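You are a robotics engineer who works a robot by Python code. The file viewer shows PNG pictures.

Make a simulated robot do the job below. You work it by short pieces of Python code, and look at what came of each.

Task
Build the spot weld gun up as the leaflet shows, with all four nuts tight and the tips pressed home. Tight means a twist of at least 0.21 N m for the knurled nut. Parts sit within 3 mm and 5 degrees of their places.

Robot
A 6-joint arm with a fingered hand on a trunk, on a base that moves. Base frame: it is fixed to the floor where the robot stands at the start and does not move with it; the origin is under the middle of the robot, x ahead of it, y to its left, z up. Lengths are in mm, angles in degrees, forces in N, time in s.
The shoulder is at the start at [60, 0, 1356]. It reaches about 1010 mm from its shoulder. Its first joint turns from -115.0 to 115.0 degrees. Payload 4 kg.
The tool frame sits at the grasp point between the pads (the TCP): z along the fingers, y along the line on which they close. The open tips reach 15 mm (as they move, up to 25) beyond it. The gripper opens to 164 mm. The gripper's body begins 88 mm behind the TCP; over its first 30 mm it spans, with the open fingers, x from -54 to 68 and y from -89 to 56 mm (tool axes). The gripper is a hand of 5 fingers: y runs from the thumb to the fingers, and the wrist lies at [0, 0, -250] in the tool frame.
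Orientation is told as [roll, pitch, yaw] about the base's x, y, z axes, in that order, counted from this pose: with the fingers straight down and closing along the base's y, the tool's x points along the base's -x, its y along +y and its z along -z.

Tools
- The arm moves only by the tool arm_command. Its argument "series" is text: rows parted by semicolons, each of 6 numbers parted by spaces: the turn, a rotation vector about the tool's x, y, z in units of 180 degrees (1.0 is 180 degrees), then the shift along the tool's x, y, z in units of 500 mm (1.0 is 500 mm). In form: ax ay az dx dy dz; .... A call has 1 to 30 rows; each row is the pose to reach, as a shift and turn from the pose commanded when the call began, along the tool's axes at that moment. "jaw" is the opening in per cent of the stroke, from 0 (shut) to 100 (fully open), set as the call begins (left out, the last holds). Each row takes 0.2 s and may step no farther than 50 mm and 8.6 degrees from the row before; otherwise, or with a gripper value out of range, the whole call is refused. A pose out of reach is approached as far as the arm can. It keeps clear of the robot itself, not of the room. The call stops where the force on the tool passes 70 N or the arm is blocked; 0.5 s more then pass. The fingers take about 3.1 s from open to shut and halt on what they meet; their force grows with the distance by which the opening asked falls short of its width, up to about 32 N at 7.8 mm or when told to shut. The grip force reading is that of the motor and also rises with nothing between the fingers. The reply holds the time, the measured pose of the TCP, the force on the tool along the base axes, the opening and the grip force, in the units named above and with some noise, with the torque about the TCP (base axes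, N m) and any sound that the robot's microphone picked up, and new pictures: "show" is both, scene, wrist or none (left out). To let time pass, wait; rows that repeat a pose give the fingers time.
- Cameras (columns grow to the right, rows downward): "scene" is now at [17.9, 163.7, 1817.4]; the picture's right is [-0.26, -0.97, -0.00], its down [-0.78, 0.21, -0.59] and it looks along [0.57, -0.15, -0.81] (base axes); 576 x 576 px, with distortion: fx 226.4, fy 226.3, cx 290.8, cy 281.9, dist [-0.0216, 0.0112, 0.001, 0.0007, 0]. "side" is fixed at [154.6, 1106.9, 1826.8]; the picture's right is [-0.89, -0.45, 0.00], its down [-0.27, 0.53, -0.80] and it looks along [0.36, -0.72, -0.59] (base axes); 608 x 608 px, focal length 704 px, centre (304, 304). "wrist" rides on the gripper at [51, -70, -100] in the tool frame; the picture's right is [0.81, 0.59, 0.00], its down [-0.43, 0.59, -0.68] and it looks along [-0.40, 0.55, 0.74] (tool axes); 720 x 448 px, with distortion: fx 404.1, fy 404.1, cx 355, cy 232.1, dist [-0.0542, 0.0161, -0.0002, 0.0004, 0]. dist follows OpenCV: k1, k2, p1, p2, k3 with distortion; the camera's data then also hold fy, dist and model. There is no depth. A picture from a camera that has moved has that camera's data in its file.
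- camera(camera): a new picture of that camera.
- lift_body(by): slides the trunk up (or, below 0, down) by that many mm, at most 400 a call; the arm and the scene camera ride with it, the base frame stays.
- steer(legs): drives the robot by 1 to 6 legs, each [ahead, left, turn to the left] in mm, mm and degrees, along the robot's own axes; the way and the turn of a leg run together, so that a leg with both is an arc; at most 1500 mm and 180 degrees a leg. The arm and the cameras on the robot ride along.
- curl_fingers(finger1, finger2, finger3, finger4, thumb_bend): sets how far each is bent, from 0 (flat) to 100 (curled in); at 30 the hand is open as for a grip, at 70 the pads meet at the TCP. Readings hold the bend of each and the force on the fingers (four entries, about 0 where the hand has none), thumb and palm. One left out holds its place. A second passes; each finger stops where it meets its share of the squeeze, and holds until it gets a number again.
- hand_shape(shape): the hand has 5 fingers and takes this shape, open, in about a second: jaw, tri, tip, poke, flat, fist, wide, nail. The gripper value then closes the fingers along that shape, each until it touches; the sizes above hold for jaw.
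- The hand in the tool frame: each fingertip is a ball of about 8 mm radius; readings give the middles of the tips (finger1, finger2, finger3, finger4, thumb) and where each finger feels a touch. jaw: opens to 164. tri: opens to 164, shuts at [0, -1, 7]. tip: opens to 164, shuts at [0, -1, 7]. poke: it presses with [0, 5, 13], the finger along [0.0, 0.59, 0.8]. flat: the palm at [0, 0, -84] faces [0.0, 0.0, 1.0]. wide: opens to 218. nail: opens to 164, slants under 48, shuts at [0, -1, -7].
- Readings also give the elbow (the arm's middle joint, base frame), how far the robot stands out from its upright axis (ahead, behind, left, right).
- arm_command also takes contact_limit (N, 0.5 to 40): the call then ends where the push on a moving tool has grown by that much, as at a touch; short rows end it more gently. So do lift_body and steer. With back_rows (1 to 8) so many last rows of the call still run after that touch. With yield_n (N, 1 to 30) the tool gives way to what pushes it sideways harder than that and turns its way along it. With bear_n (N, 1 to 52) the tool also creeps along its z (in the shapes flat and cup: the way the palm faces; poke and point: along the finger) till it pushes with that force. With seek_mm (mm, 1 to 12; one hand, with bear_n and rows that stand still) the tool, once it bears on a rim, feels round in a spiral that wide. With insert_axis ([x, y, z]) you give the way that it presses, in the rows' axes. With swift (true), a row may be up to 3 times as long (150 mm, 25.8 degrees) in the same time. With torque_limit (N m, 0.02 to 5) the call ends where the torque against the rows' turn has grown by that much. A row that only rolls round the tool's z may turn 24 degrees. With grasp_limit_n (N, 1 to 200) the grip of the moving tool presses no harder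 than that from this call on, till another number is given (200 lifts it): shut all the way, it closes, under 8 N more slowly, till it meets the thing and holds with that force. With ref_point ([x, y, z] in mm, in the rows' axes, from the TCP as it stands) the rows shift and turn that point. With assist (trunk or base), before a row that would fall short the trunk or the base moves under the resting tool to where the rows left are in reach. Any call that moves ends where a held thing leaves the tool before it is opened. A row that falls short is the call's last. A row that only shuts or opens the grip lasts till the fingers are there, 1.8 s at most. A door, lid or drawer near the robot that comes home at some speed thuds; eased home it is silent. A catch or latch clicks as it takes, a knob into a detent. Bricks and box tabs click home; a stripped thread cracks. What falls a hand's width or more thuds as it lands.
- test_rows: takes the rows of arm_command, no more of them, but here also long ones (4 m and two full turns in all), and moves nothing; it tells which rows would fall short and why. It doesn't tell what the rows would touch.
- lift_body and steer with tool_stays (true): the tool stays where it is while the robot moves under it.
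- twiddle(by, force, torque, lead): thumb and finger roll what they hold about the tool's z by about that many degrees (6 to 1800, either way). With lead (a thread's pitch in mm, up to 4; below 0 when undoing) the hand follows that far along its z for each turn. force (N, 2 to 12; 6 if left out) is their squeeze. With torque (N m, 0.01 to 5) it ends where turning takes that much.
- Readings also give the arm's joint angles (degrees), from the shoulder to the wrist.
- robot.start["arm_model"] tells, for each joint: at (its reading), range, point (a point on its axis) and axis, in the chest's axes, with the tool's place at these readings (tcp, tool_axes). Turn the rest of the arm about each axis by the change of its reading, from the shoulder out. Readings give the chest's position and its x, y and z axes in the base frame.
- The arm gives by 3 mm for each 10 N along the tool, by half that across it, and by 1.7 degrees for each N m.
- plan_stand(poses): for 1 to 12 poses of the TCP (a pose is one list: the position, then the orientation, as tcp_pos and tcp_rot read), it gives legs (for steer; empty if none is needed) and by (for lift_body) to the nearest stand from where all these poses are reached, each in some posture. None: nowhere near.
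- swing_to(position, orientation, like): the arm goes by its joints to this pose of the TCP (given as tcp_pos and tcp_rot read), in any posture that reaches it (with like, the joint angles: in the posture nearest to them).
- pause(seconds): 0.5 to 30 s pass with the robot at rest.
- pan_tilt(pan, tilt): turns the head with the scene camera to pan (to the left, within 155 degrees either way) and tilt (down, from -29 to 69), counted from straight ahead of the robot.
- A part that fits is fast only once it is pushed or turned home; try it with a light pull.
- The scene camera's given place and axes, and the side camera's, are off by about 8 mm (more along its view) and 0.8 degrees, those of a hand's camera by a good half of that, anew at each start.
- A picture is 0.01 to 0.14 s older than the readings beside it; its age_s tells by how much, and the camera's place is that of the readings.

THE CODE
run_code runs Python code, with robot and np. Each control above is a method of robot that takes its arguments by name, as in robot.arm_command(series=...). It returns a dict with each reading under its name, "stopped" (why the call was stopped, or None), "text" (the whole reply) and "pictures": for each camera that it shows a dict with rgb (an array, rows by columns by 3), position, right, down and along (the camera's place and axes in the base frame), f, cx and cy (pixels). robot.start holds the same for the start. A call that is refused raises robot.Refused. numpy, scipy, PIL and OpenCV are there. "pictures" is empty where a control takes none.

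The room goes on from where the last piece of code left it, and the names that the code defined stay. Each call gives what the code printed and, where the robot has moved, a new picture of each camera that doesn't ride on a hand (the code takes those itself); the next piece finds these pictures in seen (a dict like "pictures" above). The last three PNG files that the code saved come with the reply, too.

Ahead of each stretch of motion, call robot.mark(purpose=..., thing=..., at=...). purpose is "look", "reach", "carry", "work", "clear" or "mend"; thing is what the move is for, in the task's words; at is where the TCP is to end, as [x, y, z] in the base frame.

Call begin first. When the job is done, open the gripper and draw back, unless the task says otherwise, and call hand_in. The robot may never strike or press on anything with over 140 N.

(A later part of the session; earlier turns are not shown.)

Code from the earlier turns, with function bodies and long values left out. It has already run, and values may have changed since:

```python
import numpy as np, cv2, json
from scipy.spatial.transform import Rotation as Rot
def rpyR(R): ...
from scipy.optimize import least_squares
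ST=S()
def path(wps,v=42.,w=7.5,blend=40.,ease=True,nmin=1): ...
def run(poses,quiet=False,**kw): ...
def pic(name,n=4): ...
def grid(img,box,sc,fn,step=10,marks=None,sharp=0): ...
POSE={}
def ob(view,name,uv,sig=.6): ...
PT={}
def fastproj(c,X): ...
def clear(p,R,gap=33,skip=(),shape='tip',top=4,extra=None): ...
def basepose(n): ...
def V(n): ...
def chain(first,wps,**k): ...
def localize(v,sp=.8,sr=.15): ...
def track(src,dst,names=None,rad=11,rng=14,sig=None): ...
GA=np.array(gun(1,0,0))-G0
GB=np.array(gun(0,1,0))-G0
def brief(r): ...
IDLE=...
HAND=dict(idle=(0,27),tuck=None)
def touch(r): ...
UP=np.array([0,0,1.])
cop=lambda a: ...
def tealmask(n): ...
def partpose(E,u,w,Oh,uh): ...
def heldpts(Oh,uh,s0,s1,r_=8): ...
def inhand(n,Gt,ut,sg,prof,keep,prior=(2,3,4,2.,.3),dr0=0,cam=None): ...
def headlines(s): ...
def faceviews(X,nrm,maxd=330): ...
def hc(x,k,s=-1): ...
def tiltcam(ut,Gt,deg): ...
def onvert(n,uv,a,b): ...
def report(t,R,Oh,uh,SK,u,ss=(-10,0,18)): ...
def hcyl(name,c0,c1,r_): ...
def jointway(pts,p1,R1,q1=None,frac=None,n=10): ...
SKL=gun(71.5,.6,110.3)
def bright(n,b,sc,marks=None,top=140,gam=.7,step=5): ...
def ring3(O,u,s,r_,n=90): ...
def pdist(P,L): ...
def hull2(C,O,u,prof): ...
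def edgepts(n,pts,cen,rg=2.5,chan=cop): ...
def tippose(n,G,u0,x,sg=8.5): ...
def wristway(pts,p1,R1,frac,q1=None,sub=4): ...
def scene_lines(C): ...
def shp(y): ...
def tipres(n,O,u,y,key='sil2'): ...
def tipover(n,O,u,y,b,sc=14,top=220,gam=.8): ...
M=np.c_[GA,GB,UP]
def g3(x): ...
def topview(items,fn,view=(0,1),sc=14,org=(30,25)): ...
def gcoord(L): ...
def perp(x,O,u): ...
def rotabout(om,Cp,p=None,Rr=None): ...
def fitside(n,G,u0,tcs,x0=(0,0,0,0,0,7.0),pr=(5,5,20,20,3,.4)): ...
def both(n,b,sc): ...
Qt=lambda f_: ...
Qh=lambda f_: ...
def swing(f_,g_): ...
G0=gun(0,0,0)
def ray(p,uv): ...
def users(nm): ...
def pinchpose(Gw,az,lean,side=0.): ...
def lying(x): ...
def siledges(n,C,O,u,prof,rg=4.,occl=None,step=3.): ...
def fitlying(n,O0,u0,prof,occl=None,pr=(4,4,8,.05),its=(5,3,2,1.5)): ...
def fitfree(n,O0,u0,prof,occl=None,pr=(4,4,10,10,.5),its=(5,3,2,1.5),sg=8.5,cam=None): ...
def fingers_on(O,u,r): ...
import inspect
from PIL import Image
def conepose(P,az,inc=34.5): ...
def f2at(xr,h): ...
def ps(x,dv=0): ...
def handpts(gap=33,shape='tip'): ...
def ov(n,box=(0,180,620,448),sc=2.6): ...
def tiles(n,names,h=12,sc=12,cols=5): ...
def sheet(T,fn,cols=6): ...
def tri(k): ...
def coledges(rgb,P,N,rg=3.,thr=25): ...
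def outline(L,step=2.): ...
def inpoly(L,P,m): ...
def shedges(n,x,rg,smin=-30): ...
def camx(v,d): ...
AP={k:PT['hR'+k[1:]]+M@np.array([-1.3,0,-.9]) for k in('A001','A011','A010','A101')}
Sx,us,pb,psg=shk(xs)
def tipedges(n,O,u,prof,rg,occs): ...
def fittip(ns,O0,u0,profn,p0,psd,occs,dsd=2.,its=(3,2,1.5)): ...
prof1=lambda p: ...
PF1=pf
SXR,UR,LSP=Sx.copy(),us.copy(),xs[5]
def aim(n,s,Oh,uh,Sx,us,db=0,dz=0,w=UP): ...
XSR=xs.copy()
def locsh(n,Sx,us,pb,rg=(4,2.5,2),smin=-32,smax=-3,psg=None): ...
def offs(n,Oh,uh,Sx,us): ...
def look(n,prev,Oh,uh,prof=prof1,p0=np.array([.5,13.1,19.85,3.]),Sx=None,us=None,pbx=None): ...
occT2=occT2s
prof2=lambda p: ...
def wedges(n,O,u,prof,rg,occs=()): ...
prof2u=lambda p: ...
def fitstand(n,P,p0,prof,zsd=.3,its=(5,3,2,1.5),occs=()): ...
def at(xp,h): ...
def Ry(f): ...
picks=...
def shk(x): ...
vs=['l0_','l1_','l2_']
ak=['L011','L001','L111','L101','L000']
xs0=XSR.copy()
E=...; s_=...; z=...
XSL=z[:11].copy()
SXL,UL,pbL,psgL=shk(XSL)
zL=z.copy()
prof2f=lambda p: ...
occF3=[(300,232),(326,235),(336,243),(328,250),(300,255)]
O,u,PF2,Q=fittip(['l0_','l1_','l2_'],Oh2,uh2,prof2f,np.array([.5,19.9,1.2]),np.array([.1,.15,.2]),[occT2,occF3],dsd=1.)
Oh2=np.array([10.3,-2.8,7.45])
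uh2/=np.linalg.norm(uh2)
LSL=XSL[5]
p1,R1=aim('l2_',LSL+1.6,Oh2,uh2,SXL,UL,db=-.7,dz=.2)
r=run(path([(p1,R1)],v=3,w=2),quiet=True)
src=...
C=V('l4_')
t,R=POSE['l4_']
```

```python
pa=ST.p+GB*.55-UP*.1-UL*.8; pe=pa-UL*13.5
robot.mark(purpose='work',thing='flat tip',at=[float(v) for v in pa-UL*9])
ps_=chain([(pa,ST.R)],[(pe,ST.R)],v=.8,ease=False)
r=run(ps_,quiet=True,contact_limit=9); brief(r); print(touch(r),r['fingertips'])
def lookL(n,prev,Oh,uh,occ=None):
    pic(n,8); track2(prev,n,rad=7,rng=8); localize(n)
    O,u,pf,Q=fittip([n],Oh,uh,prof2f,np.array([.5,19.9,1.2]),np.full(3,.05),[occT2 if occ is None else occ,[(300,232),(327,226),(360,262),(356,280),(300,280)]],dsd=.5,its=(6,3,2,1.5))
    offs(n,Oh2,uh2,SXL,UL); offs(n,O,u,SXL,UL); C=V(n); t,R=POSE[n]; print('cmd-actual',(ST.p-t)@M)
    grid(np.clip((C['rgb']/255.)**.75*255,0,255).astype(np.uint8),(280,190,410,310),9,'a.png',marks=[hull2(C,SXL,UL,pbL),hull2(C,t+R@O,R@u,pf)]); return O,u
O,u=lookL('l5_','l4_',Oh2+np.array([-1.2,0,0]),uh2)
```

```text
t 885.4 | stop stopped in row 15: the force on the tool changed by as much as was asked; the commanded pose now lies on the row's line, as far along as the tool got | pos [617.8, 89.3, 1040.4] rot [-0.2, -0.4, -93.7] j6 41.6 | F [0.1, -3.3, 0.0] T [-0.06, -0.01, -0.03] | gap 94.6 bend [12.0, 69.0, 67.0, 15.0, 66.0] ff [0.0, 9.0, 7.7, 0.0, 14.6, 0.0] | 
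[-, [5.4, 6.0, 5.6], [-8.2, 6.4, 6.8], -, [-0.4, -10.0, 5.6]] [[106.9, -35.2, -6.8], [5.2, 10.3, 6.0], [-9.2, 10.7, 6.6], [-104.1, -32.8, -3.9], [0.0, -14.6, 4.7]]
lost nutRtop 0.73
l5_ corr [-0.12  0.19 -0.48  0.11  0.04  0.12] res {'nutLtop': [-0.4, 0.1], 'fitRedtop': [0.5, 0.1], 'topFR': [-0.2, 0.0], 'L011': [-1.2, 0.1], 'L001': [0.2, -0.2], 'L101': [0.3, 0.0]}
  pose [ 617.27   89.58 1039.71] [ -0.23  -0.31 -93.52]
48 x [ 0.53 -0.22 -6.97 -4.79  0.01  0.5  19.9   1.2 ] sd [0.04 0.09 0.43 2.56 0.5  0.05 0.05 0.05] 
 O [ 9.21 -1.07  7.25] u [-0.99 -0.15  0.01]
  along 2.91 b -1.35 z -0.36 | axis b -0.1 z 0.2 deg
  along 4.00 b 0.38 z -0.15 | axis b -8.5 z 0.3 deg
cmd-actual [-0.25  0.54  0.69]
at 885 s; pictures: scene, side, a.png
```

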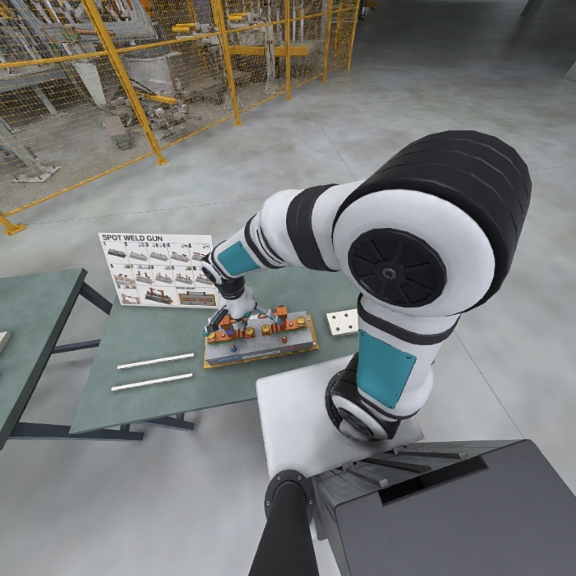

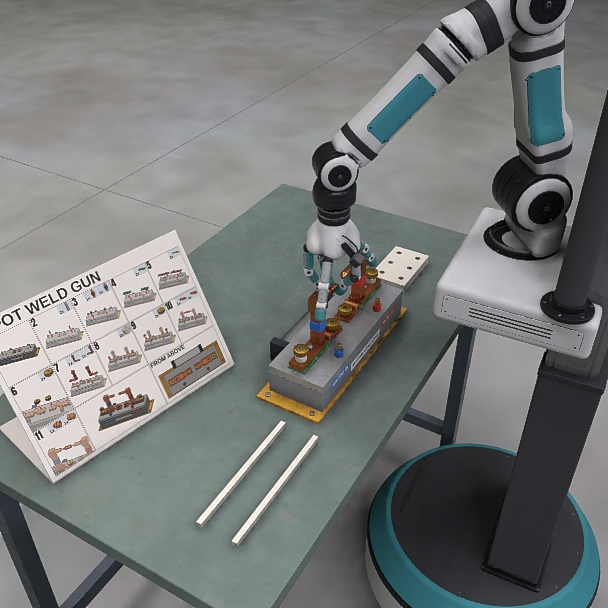

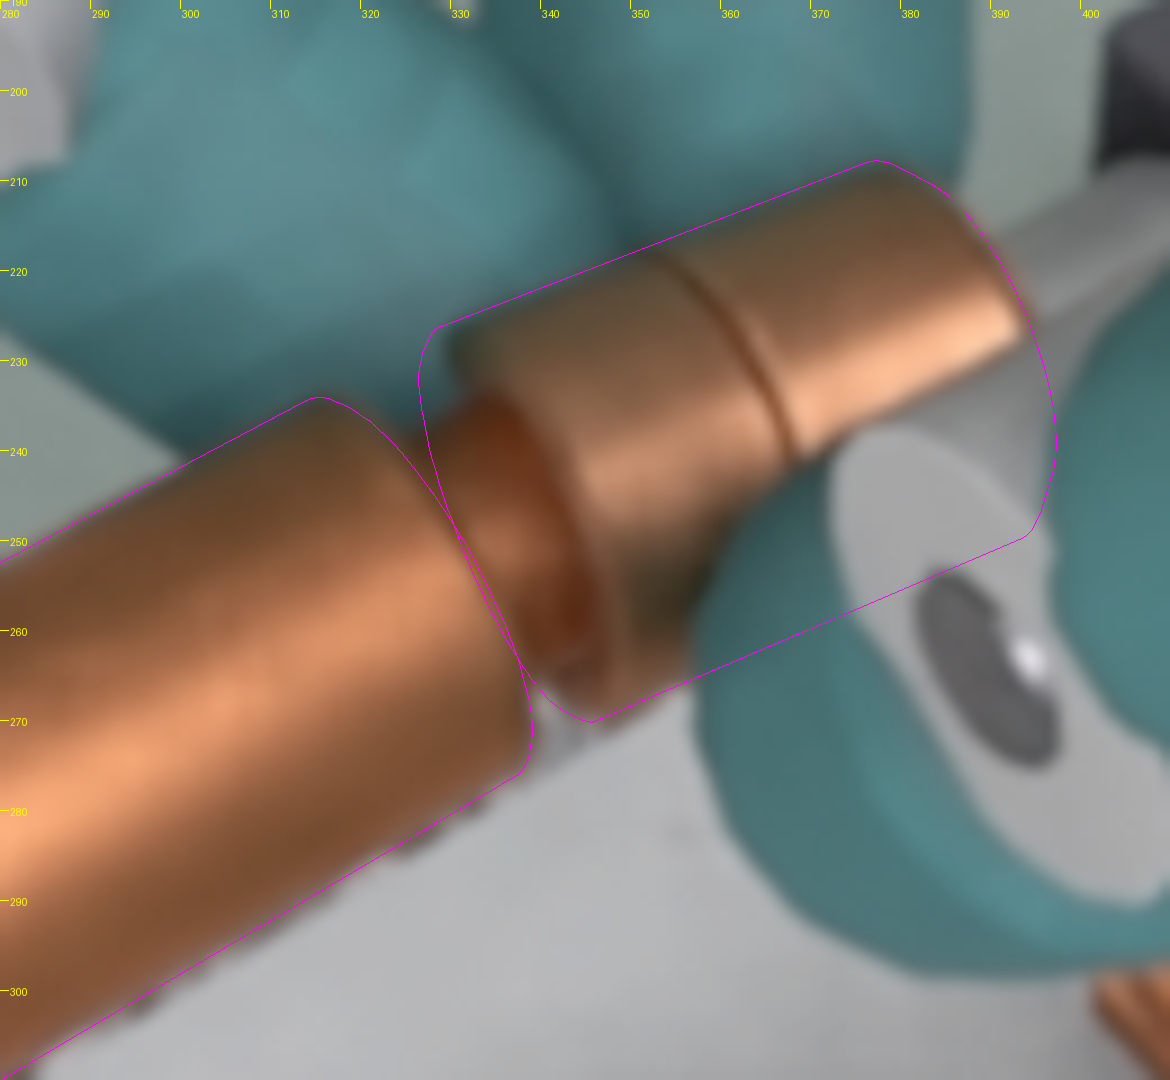

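```python
t,R=POSE['l5_']; Cw=ST.p+ST.R@O; uw=R@u; ax=np.cross(uw,UL); ax/=np.linalg.norm(ax); ax=UP*np.sign(ax[2])
Qr=Rot.from_rotvec(ax*np.radians(2.)).as_matrix()
pa=Cw+Qr@(ST.p-Cw)+GB*1.7+UP*.1+UL*.6; Ra=Qr@ST.R; pe=pa-UL*10
IDLE[15]=[tuple(np.array(a)*.3+np.array(b)*.7) for a,b in zip(IDLE[8],IDLE[18])]; HAND['b4']=15
off=t-ST.p
print(clear(pa+off,Ra,14,('shankL',),'tipf',3),clear(pa-UL*6+off,Ra,14,('shankL',),'tipf',3))
robot.mark(purpose='work',thing='flat tip',at=[float(v) for v in pa-UL*4])
r=run(path([(pa,Ra)],w=1,ease=False),quiet=True); brief(r); print(touch(r))
O,u=lookL('l6_','l5_',O,u)
```

```text
[(3.5, 'aRhead', 'f4'), (12.3, 'shankR', 'f4'), (15.9, 'aLhead', 'f2')] [(5.0, 'aRhead', 'f4'), (11.3, 'aLhead', 'f2'), (12.3, 'shankR', 'f4')]
t 886.2 | stop None | pos [618.9, 89.1, 1040.2] rot [-0.1, -0.5, -91.6] j6 39.4 | F [-3.3, -2.9, 0.3] T [-0.01, 0.05, 0.03] | gap 94.5 bend [12.0, 69.0, 68.0, 15.0, 66.0] ff [0.1, 7.6, 7.1, 0.0, 17.0, 0.0] | 
[-, [4.2, 6.3, 6.4], [-7.5, 6.2, 6.6], -, [0.8, -10.2, 6.8]]
l6_ corr [-0.7  -0.3  -0.86  0.18 -0.08 -0.02] res {'nutLtop': [-0.4, -0.2], 'fitRedtop': [0.5, 0.1], 'topFR': [-0.2, 0.2], 'L011': [-0.7, 0.2], 'L001': [0.5, 0.0], 'L101': [0.1, -0.1]}
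  pose [ 618.18   89.58 1039.91] [ -0.05  -0.24 -91.59]
47 x [-0.29 -0.01  1.51  5.82  0.    0.5  19.9   1.2 ] sd [0.04 0.09 0.35 3.23 0.5  0.05 0.05 0.05] 
 O [ 9.31 -1.98  6.86] u [-1.   -0.06  0.07]
  along 2.95 b -0.76 z -0.16 | axis b 1.8 z 0.1 deg
  along 3.91 b 0.09 z 0.44 | axis b -1.9 z -3.5 deg
cmd-actual [-0.86  1.65  0.58]
at 886 s; pictures: scene, side, a.png
```

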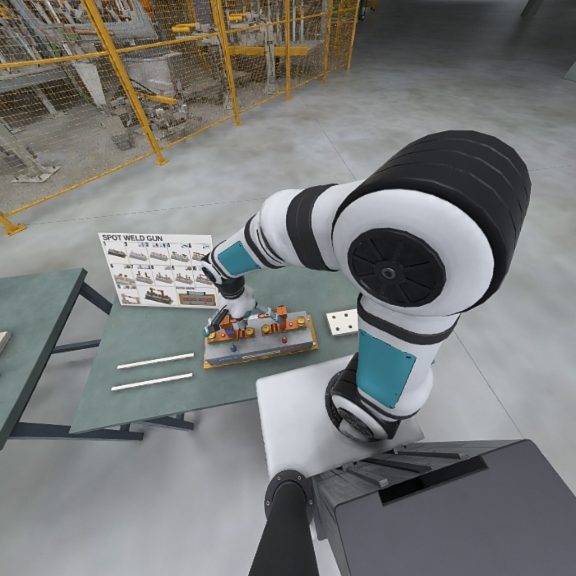

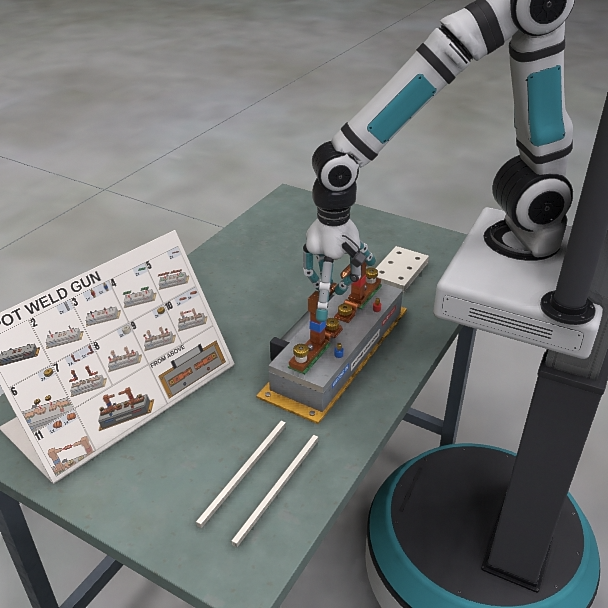

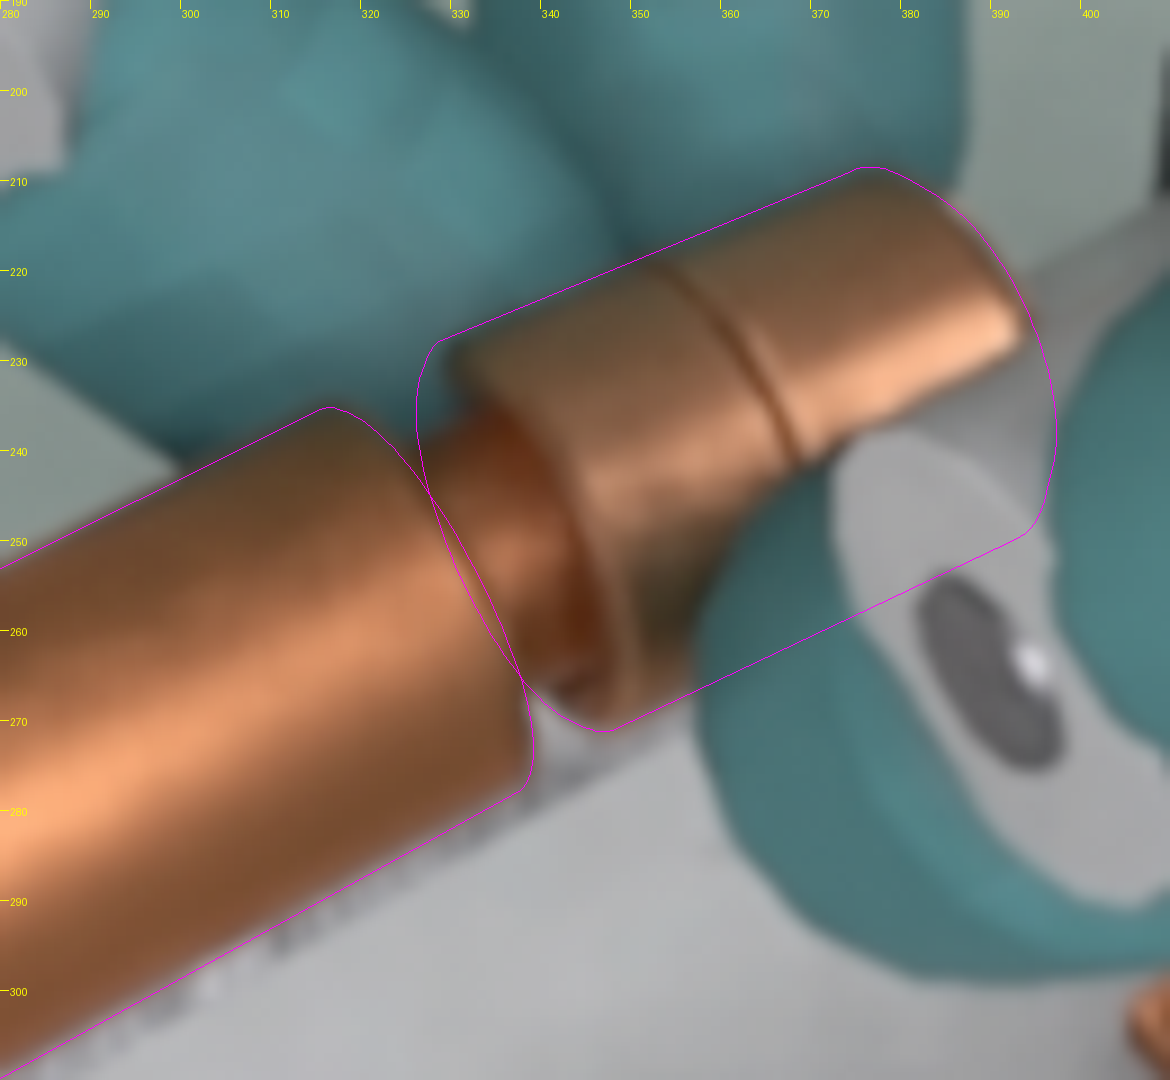

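```python
Qr=Rot.from_rotvec(ax*np.radians(.8)).as_matrix(); Cw=ST.p+ST.R@O
pe=Cw+Qr@(ST.p-Cw)-UL*9.2+UP*.2; Re=Qr@ST.R
robot.mark(purpose='work',thing='flat tip',at=[float(v) for v in ST.p-UL*4])
r=run(path([(pe,Re)],v=.7,ease=False),quiet=True,contact_limit=13); brief(r); print(touch(r),r['fingertips'])
O,u=lookL('l7_','l6_',O+np.array([-1.5,0,0]),u)
```

```text
t 889.3 | stop None | pos [618.5, 95.1, 1040.6] rot [0.0, -0.6, -90.4] j6 39.4 | F [-2.3, -12.4, 2.2] T [-0.07, 0.0, 0.04] | gap 94.5 bend [12.0, 69.0, 67.0, 15.0, 65.0] ff [0.0, 7.9, 8.7, 0.0, 16.0, 0.0] | snap
[-, [5.4, 5.6, 5.0], [-9.0, 5.2, 6.4], -, [-0.3, -10.2, 7.0]] [[106.9, -35.2, -6.8], [4.0, 10.5, 4.3], [-10.3, 10.6, 5.5], [-104.1, -32.8, -3.9], [0.3, -15.1, 6.0]]
l7_ corr [ 0.46 -0.57 -0.96  0.13  0.01  0.06] res {'nutLtop': [-0.3, -0.0], 'fitRedtop': [0.1, 0.0], 'topFR': [0.0, 0.1], 'L011': [-1.0, 0.5], 'L001': [0.7, -0.2], 'L101': [0.1, -0.2]}
  pose [ 618.83   94.78 1040.32] [ -0.05  -0.48 -90.31]
51 x [-0.29  0.45 -0.19 -1.97  0.2   0.51 19.89  1.2 ] sd [0.04 0.08 0.33 2.62 0.52 0.05 0.05 0.05] 
 O [ 7.34 -2.04  7.3 ] u [-1.   -0.09  0.05]
  along -2.18 b -0.66 z 0.17 | axis b 3.1 z 0.4 deg
  along 0.73 b 0.26 z 0.36 | axis b -2.0 z -1.8 deg
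cmd-actual [3.14 1.45 0.44]
at 889 s; pictures: scene, side, a.png
```

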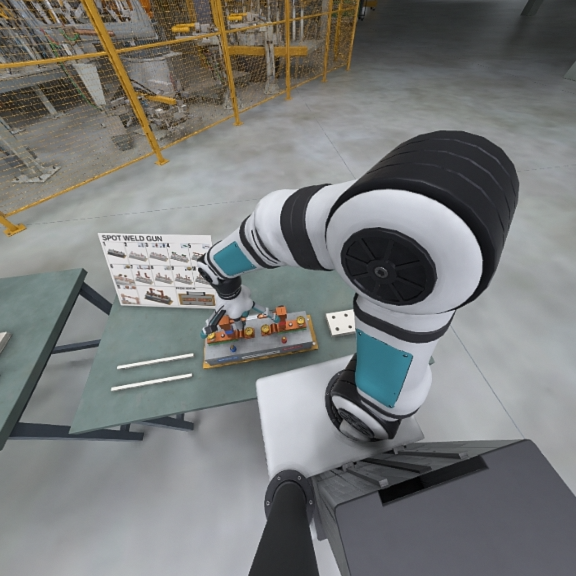

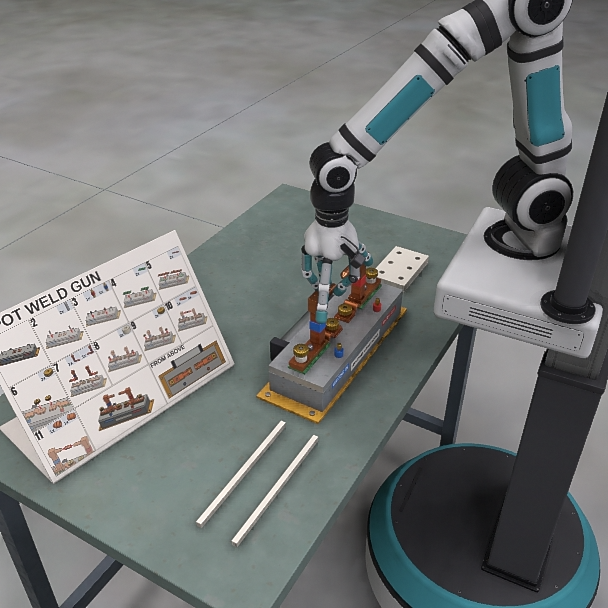

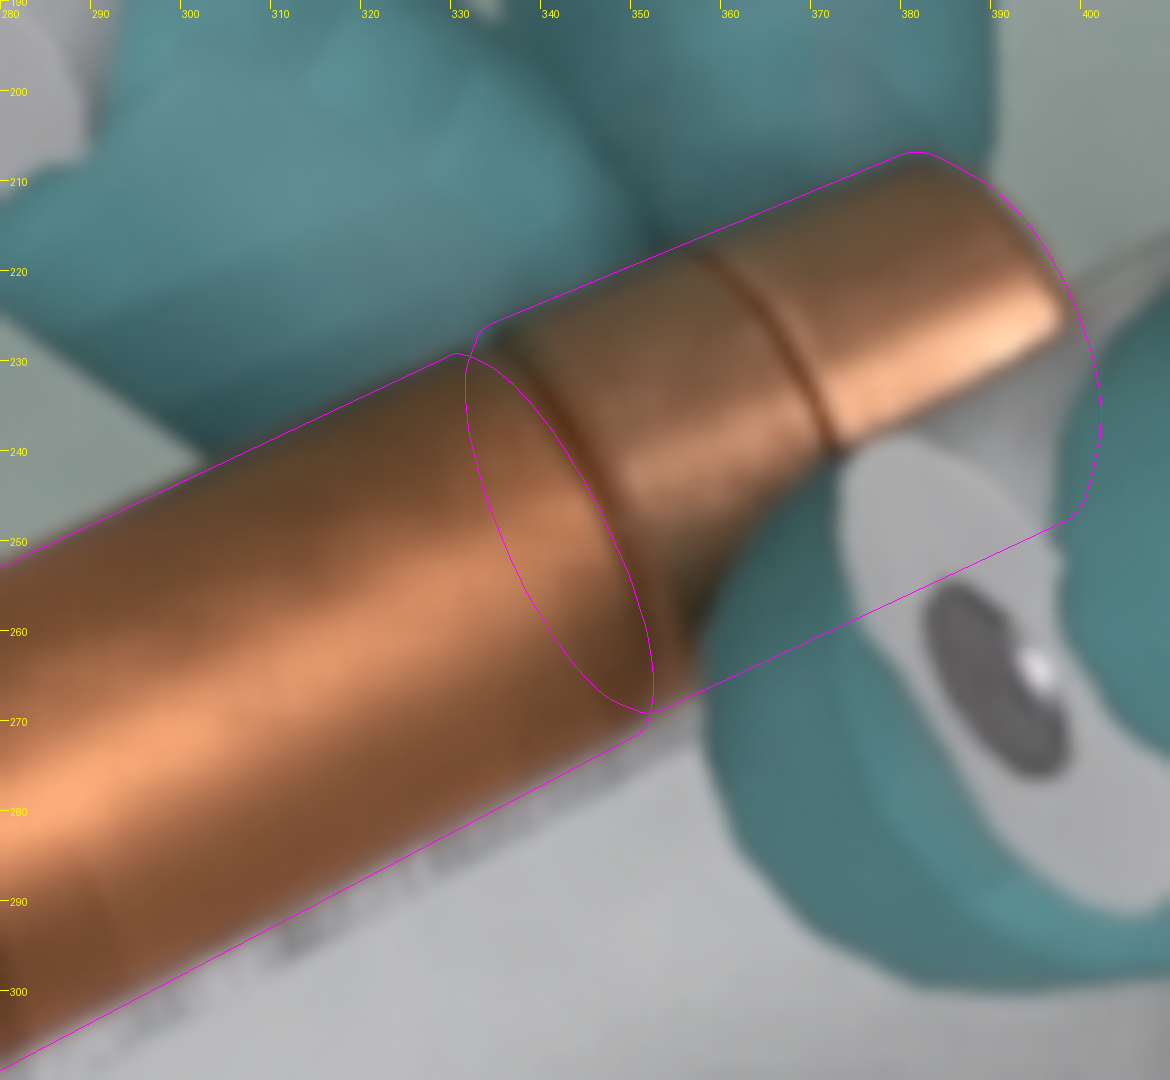

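```python
Qr=Rot.from_rotvec(-ax*np.radians(1.5)).as_matrix(); Cw=ST.p+ST.R@O
pe=Cw+Qr@(ST.p-Cw)+UL*8.6-GB*.6; Re=Qr@ST.R
robot.mark(purpose='work',thing='flat tip',at=[float(v) for v in pe])
r=run(path([(pe,Re)],v=1.6,ease=False)+[(pe,Re)]*2,quiet=True); brief(r); print(touch(r),r['fingertips'])
O,u=lookL('l8_','l7_',np.array([10,-2.8,7.3]),np.array([-1.,0,0.02]))
```

```text
t 890.9 | stop None | pos [619.8, 92.2, 1041.0] rot [0.0, -0.2, -92.2] j6 40.0 | F [-0.86, 2.99, 1.18] T [0.02, -0.03, 0.01] | gap 94.5 bend [12.0, 69.0, 68.0, 15.0, 65.0] ff [0.0, 8.5, 7.9, 0.0, 15.6, 0.0] | 
[-, [5.3, 6.0, 5.3], [-6.9, 5.7, 7.5], -, [0.3, -9.3, 6.3]] [[106.9, -35.2, -6.8], [6.7, 9.4, 4.6], [-8.2, 10.0, 6.0], [-104.1, -32.8, -3.9], [0.3, -15.1, 6.0]]
l8_ corr [-0.45 -0.03 -0.06  0.04  0.07  0.14] res {'nutLtop': [-0.2, 0.1], 'fitRedtop': [0.4, -0.0], 'topFR': [-0.1, 0.1], 'L011': [-1.1, 0.3], 'L001': [0.4, -0.3], 'L101': [0.1, -0.0]}
  pose [ 618.92   92.57 1040.13] [ -0.13  -0.18 -92.04]
44 x [-0.01  0.29 -2.28 -0.16  0.    0.5  19.9   1.2 ] sd [0.04 0.09 0.4  3.12 0.5  0.05 0.05 0.05] 
 O [ 9.72 -2.58  7.06] u [-1.   -0.03  0.04]
  along -0.12 b -0.13 z 0.05 | axis b 1.3 z 0.1 deg
  along 0.46 b 0.10 z 0.45 | axis b -0.6 z -1.8 deg
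cmd-actual [-3.32  0.43  0.57]
at 891 s; pictures: scene, side, a.png
```

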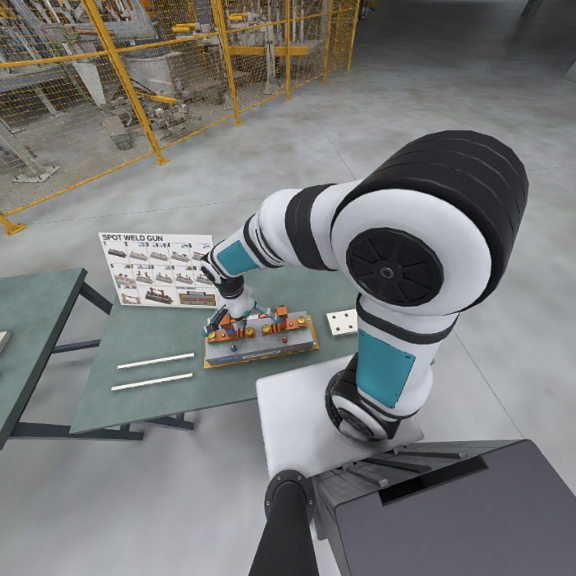

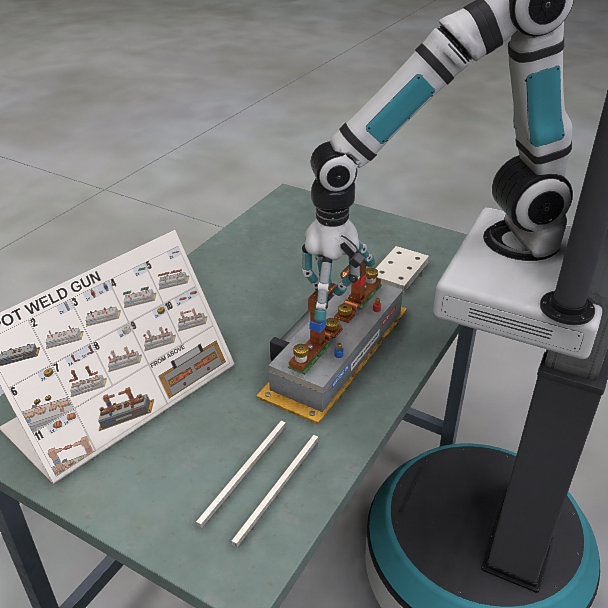

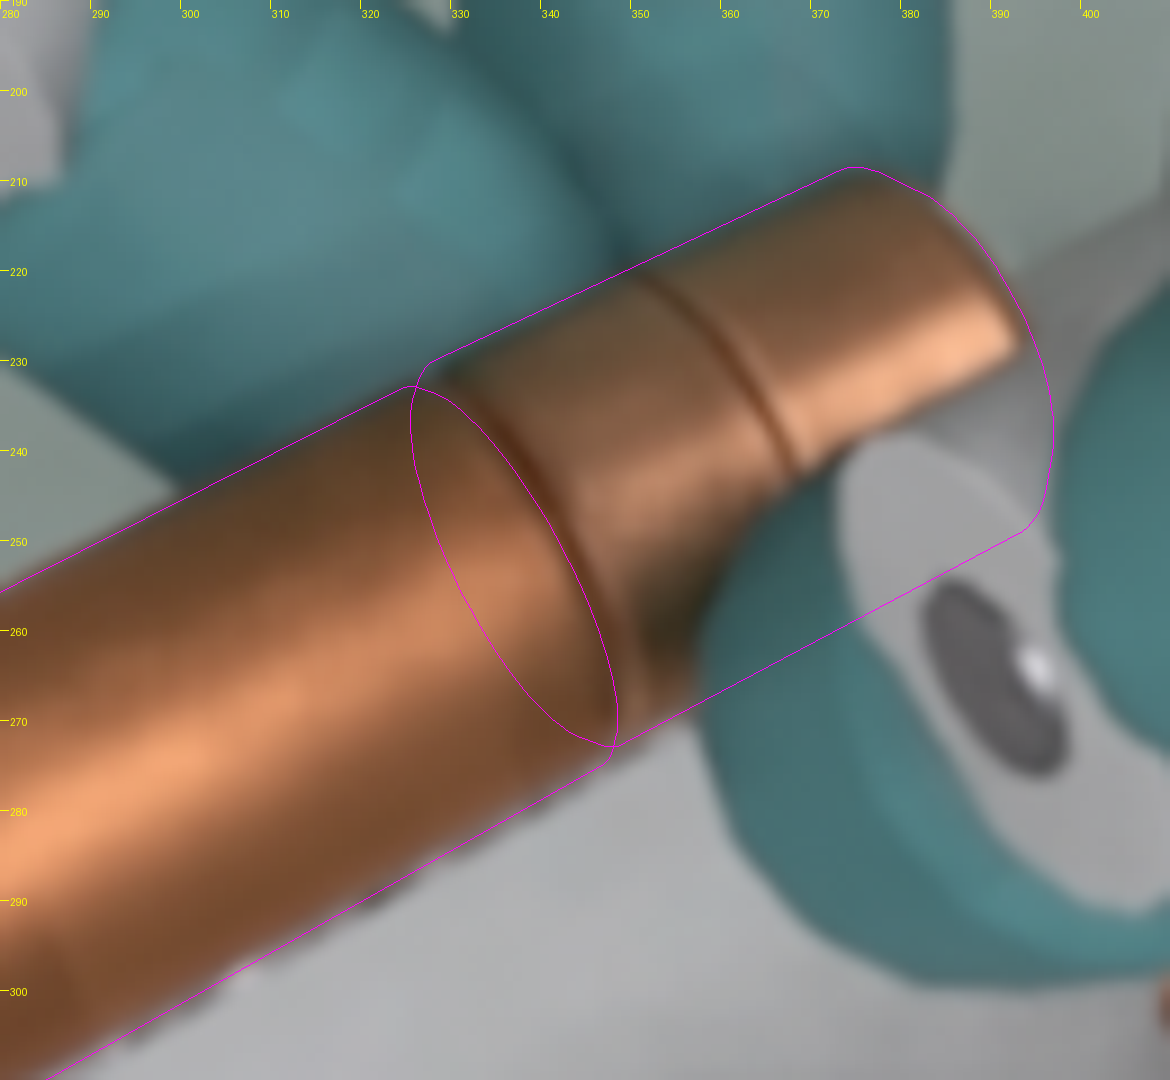

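```python
pe=ST.p-UL*2.0-GB*.3
robot.mark(purpose='clear',thing='flat tip',at=[float(v) for v in pe+UP*60])
r=run([(pe,ST.R)]*6,quiet=True,jaw=22); brief(r); print(touch(r),r['fingertips'])
pic('l9_',8)
if max(r['finger forces'])<.5 and r['finger_gap']>30:
    hcyl('tipL',SXL,SXL+UL*20,8)
    r=run(path([(ST.p+UP*34,ST.R)],v=14),quiet=True); brief(r); pic('l10_',8)
    Image.fromarray(V('l10_')['rgb']).resize((1440,896),Image.LANCZOS).save('b.png')
Image.fromarray(V('l9_')['rgb']).resize((1440,896),Image.LANCZOS).save('a.png')
```

```text
t 892.5 | stop None | pos [619.5, 93.3, 1040.7] rot [-0.1, -0.4, -92.1] j6 40.2 | F [-0.03, 0.14, 0.65] T [-0.03, 0.0, 0.0] | gap 35.8 bend [0.0, 62.0, 61.0, 0.0, 61.0] ff [0.0, 0.0, 0.0, 0.0, 0.1, 0.1] | 
 [[113.2, -37.8, -11.5], [15.5, 21.4, 5.4], [-15.4, 21.5, 7.7], [-112.8, -36.8, -10.9], [-0.2, -26.7, 6.3]]
t 893.5 | stop None | pos [619.0, 92.7, 1074.1] rot [-0.1, -0.3, -92.1] j6 40.1 | F [0.1, -1.0, -0.1] T [0.02, 0.05, -0.03] | gap 35.9 bend [0.0, 62.0, 61.0, 0.0, 61.0] ff [0.0, 0.1, 0.0, 0.1, 0.0, 0.1] |
at 894 s; pictures: scene, side, b.png, a.png
```

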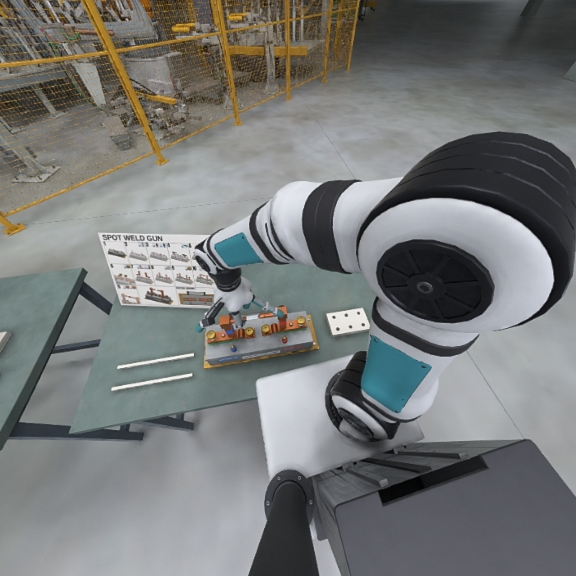

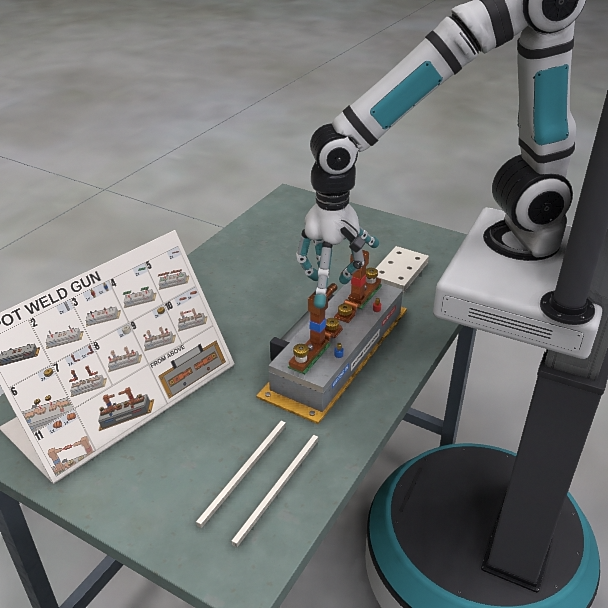

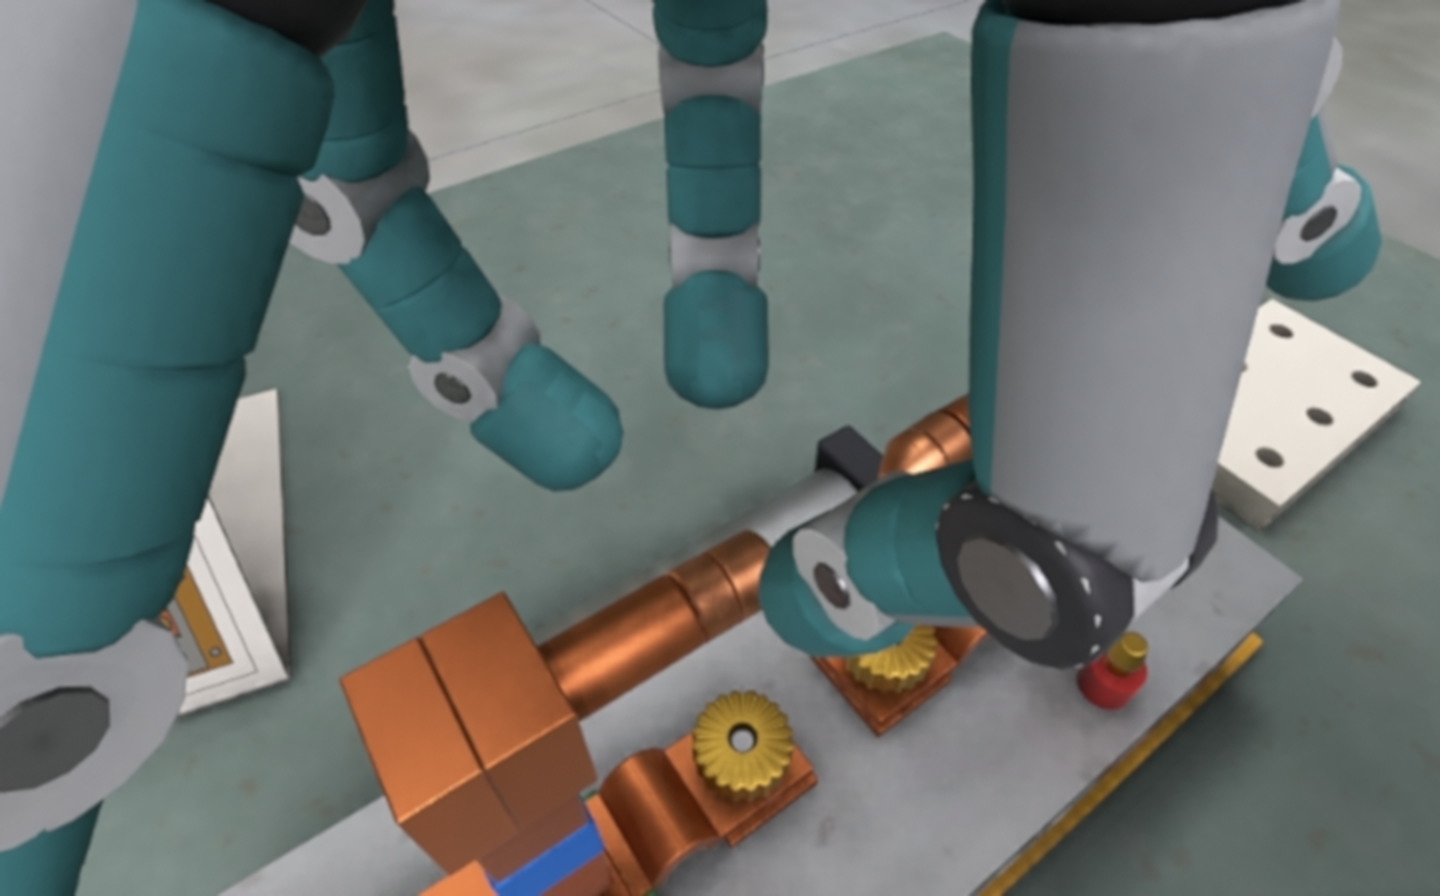

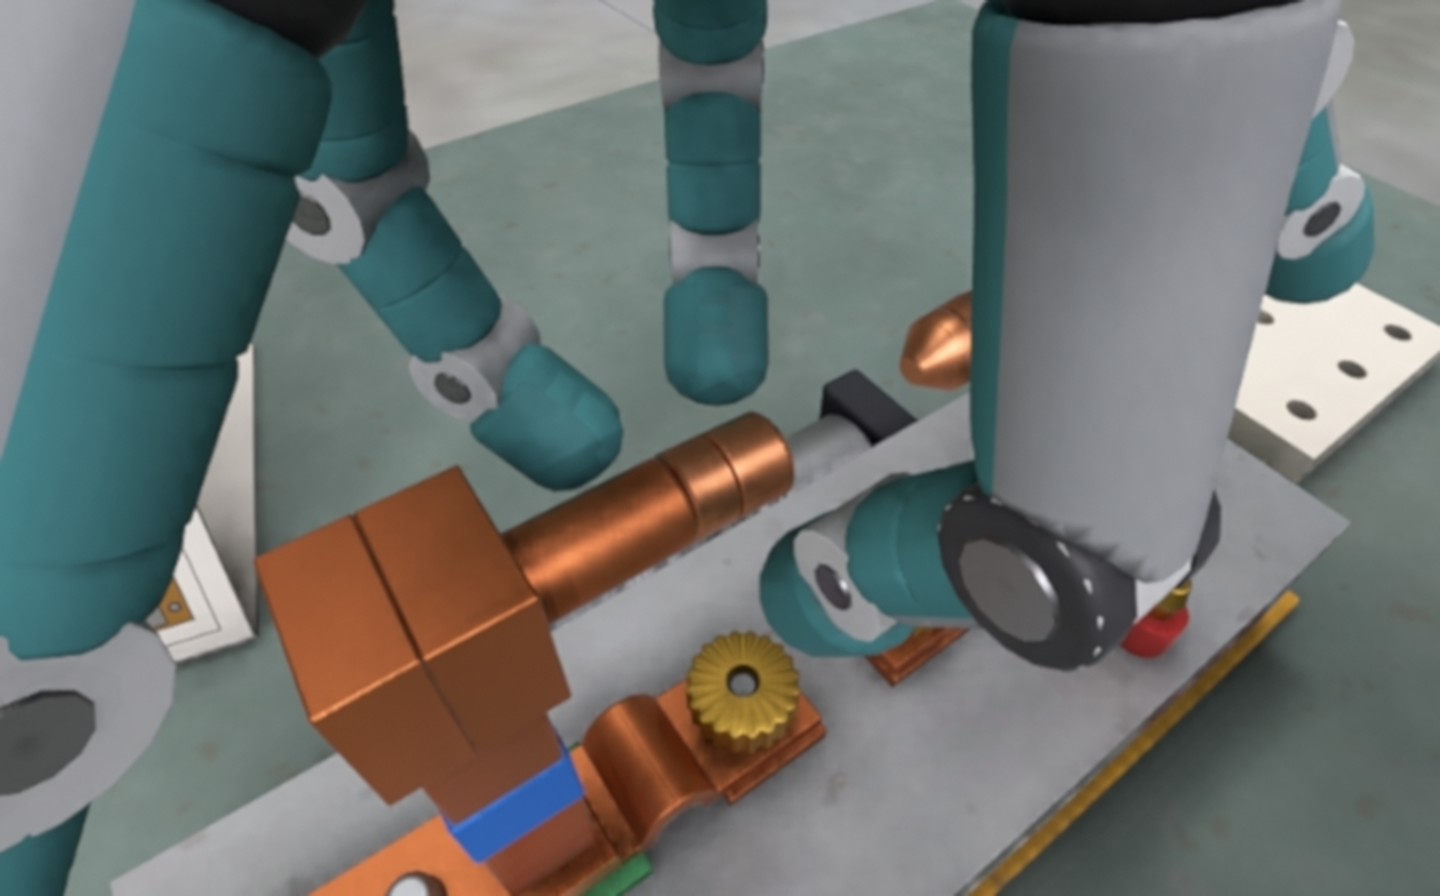

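```python
for n,pv in(('l9_','l8_'),('l10_','l1_')):
    track2(pv,n,rad=7,rng=8); localize(n)
def fitworld(views,Sx,us,prof,occs,tag):
    e1=np.cross(UP,us); e1/=np.linalg.norm(e1); e1*=np.sign(e1@GB); x=np.zeros(5+2*len(views))
    def ps(x): u=us+e1*np.radians(x[3])+UP*np.radians(x[4]); return Sx+us*x[0]+e1*x[1]+UP*x[2],u/np.linalg.norm(u)
    for rg in(4,2.5,1.5):
        Qs=[]
        for i,n in enumerate(views):
            C=V(n); O,u=ps(x); P,N=outline(hull2(C,O,u,prof)+x[5+2*i:7+2*i],1.5); Q,ok=coledges(C['rgb'],P,N,rg,20)
            ok&=~inpoly(hull2(C,Sx,us,[(-25,7.9),(0,7.9)]),P,-2.5)
            for oc in occs.get(n,[]): ok&=~inpoly(oc,P,-1.5)
            Qs.append(Q[ok])
        s_=least_squares(lambda x:np.concatenate([pdist(Q-x[5+2*i:7+2*i],hull2(V(n),*ps(x),prof))/.4 for i,(n,Q) in enumerate(zip(views,Qs))]+[x[5:]/.8,x[1:3]/.5]),x,loss='soft_l1'); x=s_.x
    print(tag,[len(Q) for Q in Qs],'along,b,z',x[:3].round(2),'tilt b,z',x[3:5].round(1),'sd',np.sqrt(np.diag(np.linalg.pinv(s_.jac.T@s_.jac)))[:5].round(2),'px',x[5:].round(1)); return ps(x),x,Qs
(Or,ur),xr,Qr_=fitworld(['z8','l0_'],SXR,UR,PF1,{},'right')
(Ol,ul),xl,Ql_=fitworld(['l9_','l10_'],SXL,UL,PF2,{'l10_':[[(380,270),(392,262),(430,240),(430,330),(378,330)]]},'left')
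C=V('l0_'); a=grid(C['rgb'],(405,275,495,355),10,None,marks=[hull2(C,Or,ur,PF1)+xr[7:9],hull2(C,SXR,UR,pb)]+list(Qr_[1]))
C=V('l9_'); b=grid(C['rgb'],(315,195,405,275),10,None,marks=[hull2(C,Ol,ul,PF2)+xl[5:7],hull2(C,SXL,UL,pbL)]+list(Ql_[0]))
sheet([a,b],'a.png',2)
```

```text
lost fitRedtop 0.48
l9_ corr [-0.25 -0.43 -0.48  0.14  0.06  0.08] res {'nutLtop': [-0.2, 0.1], 'topFR': [0.1, 0.1], 'L011': [-1.1, 0.2], 'L001': [0.5, -0.3], 'L101': [0.2, 0.0]}
  pose [ 618.53   92.94 1039.31] [ -0.19  -0.27 -91.95]
lost nutRtop 0.44
lost L111 0.69
l10_ corr [-0.2  -0.58 -0.77  0.15 -0.1   0.11] res {'nutLtop': [-0.3, -0.0], 'fitRedtop': [-0.1, -0.2], 'topFR': [0.1, 0.2], 'L011': [-0.7, 0.2], 'L001': [1.3, 0.0], 'L101': [-0.0, -0.2]}
  pose [ 619.05   92.25 1073.1 ] [ -0.02  -0.16 -91.97]
right [78, 60] along,b,z [0.3  0.21 0.13] tilt b,z [-2.5 -3.4] sd [0.31 0.26 0.31 0.32 0.57] px [ 0.3 -0.5  0.4  1.1]
left [85, 52] along,b,z [-0.27 -0.1   0.7 ] tilt b,z [-5.6  5.1] sd [0.31 0.27 0.38 0.93 1.35] px [-0.4  0.4  0.8 -0.8]
at 894 s; pictures: a.png
```

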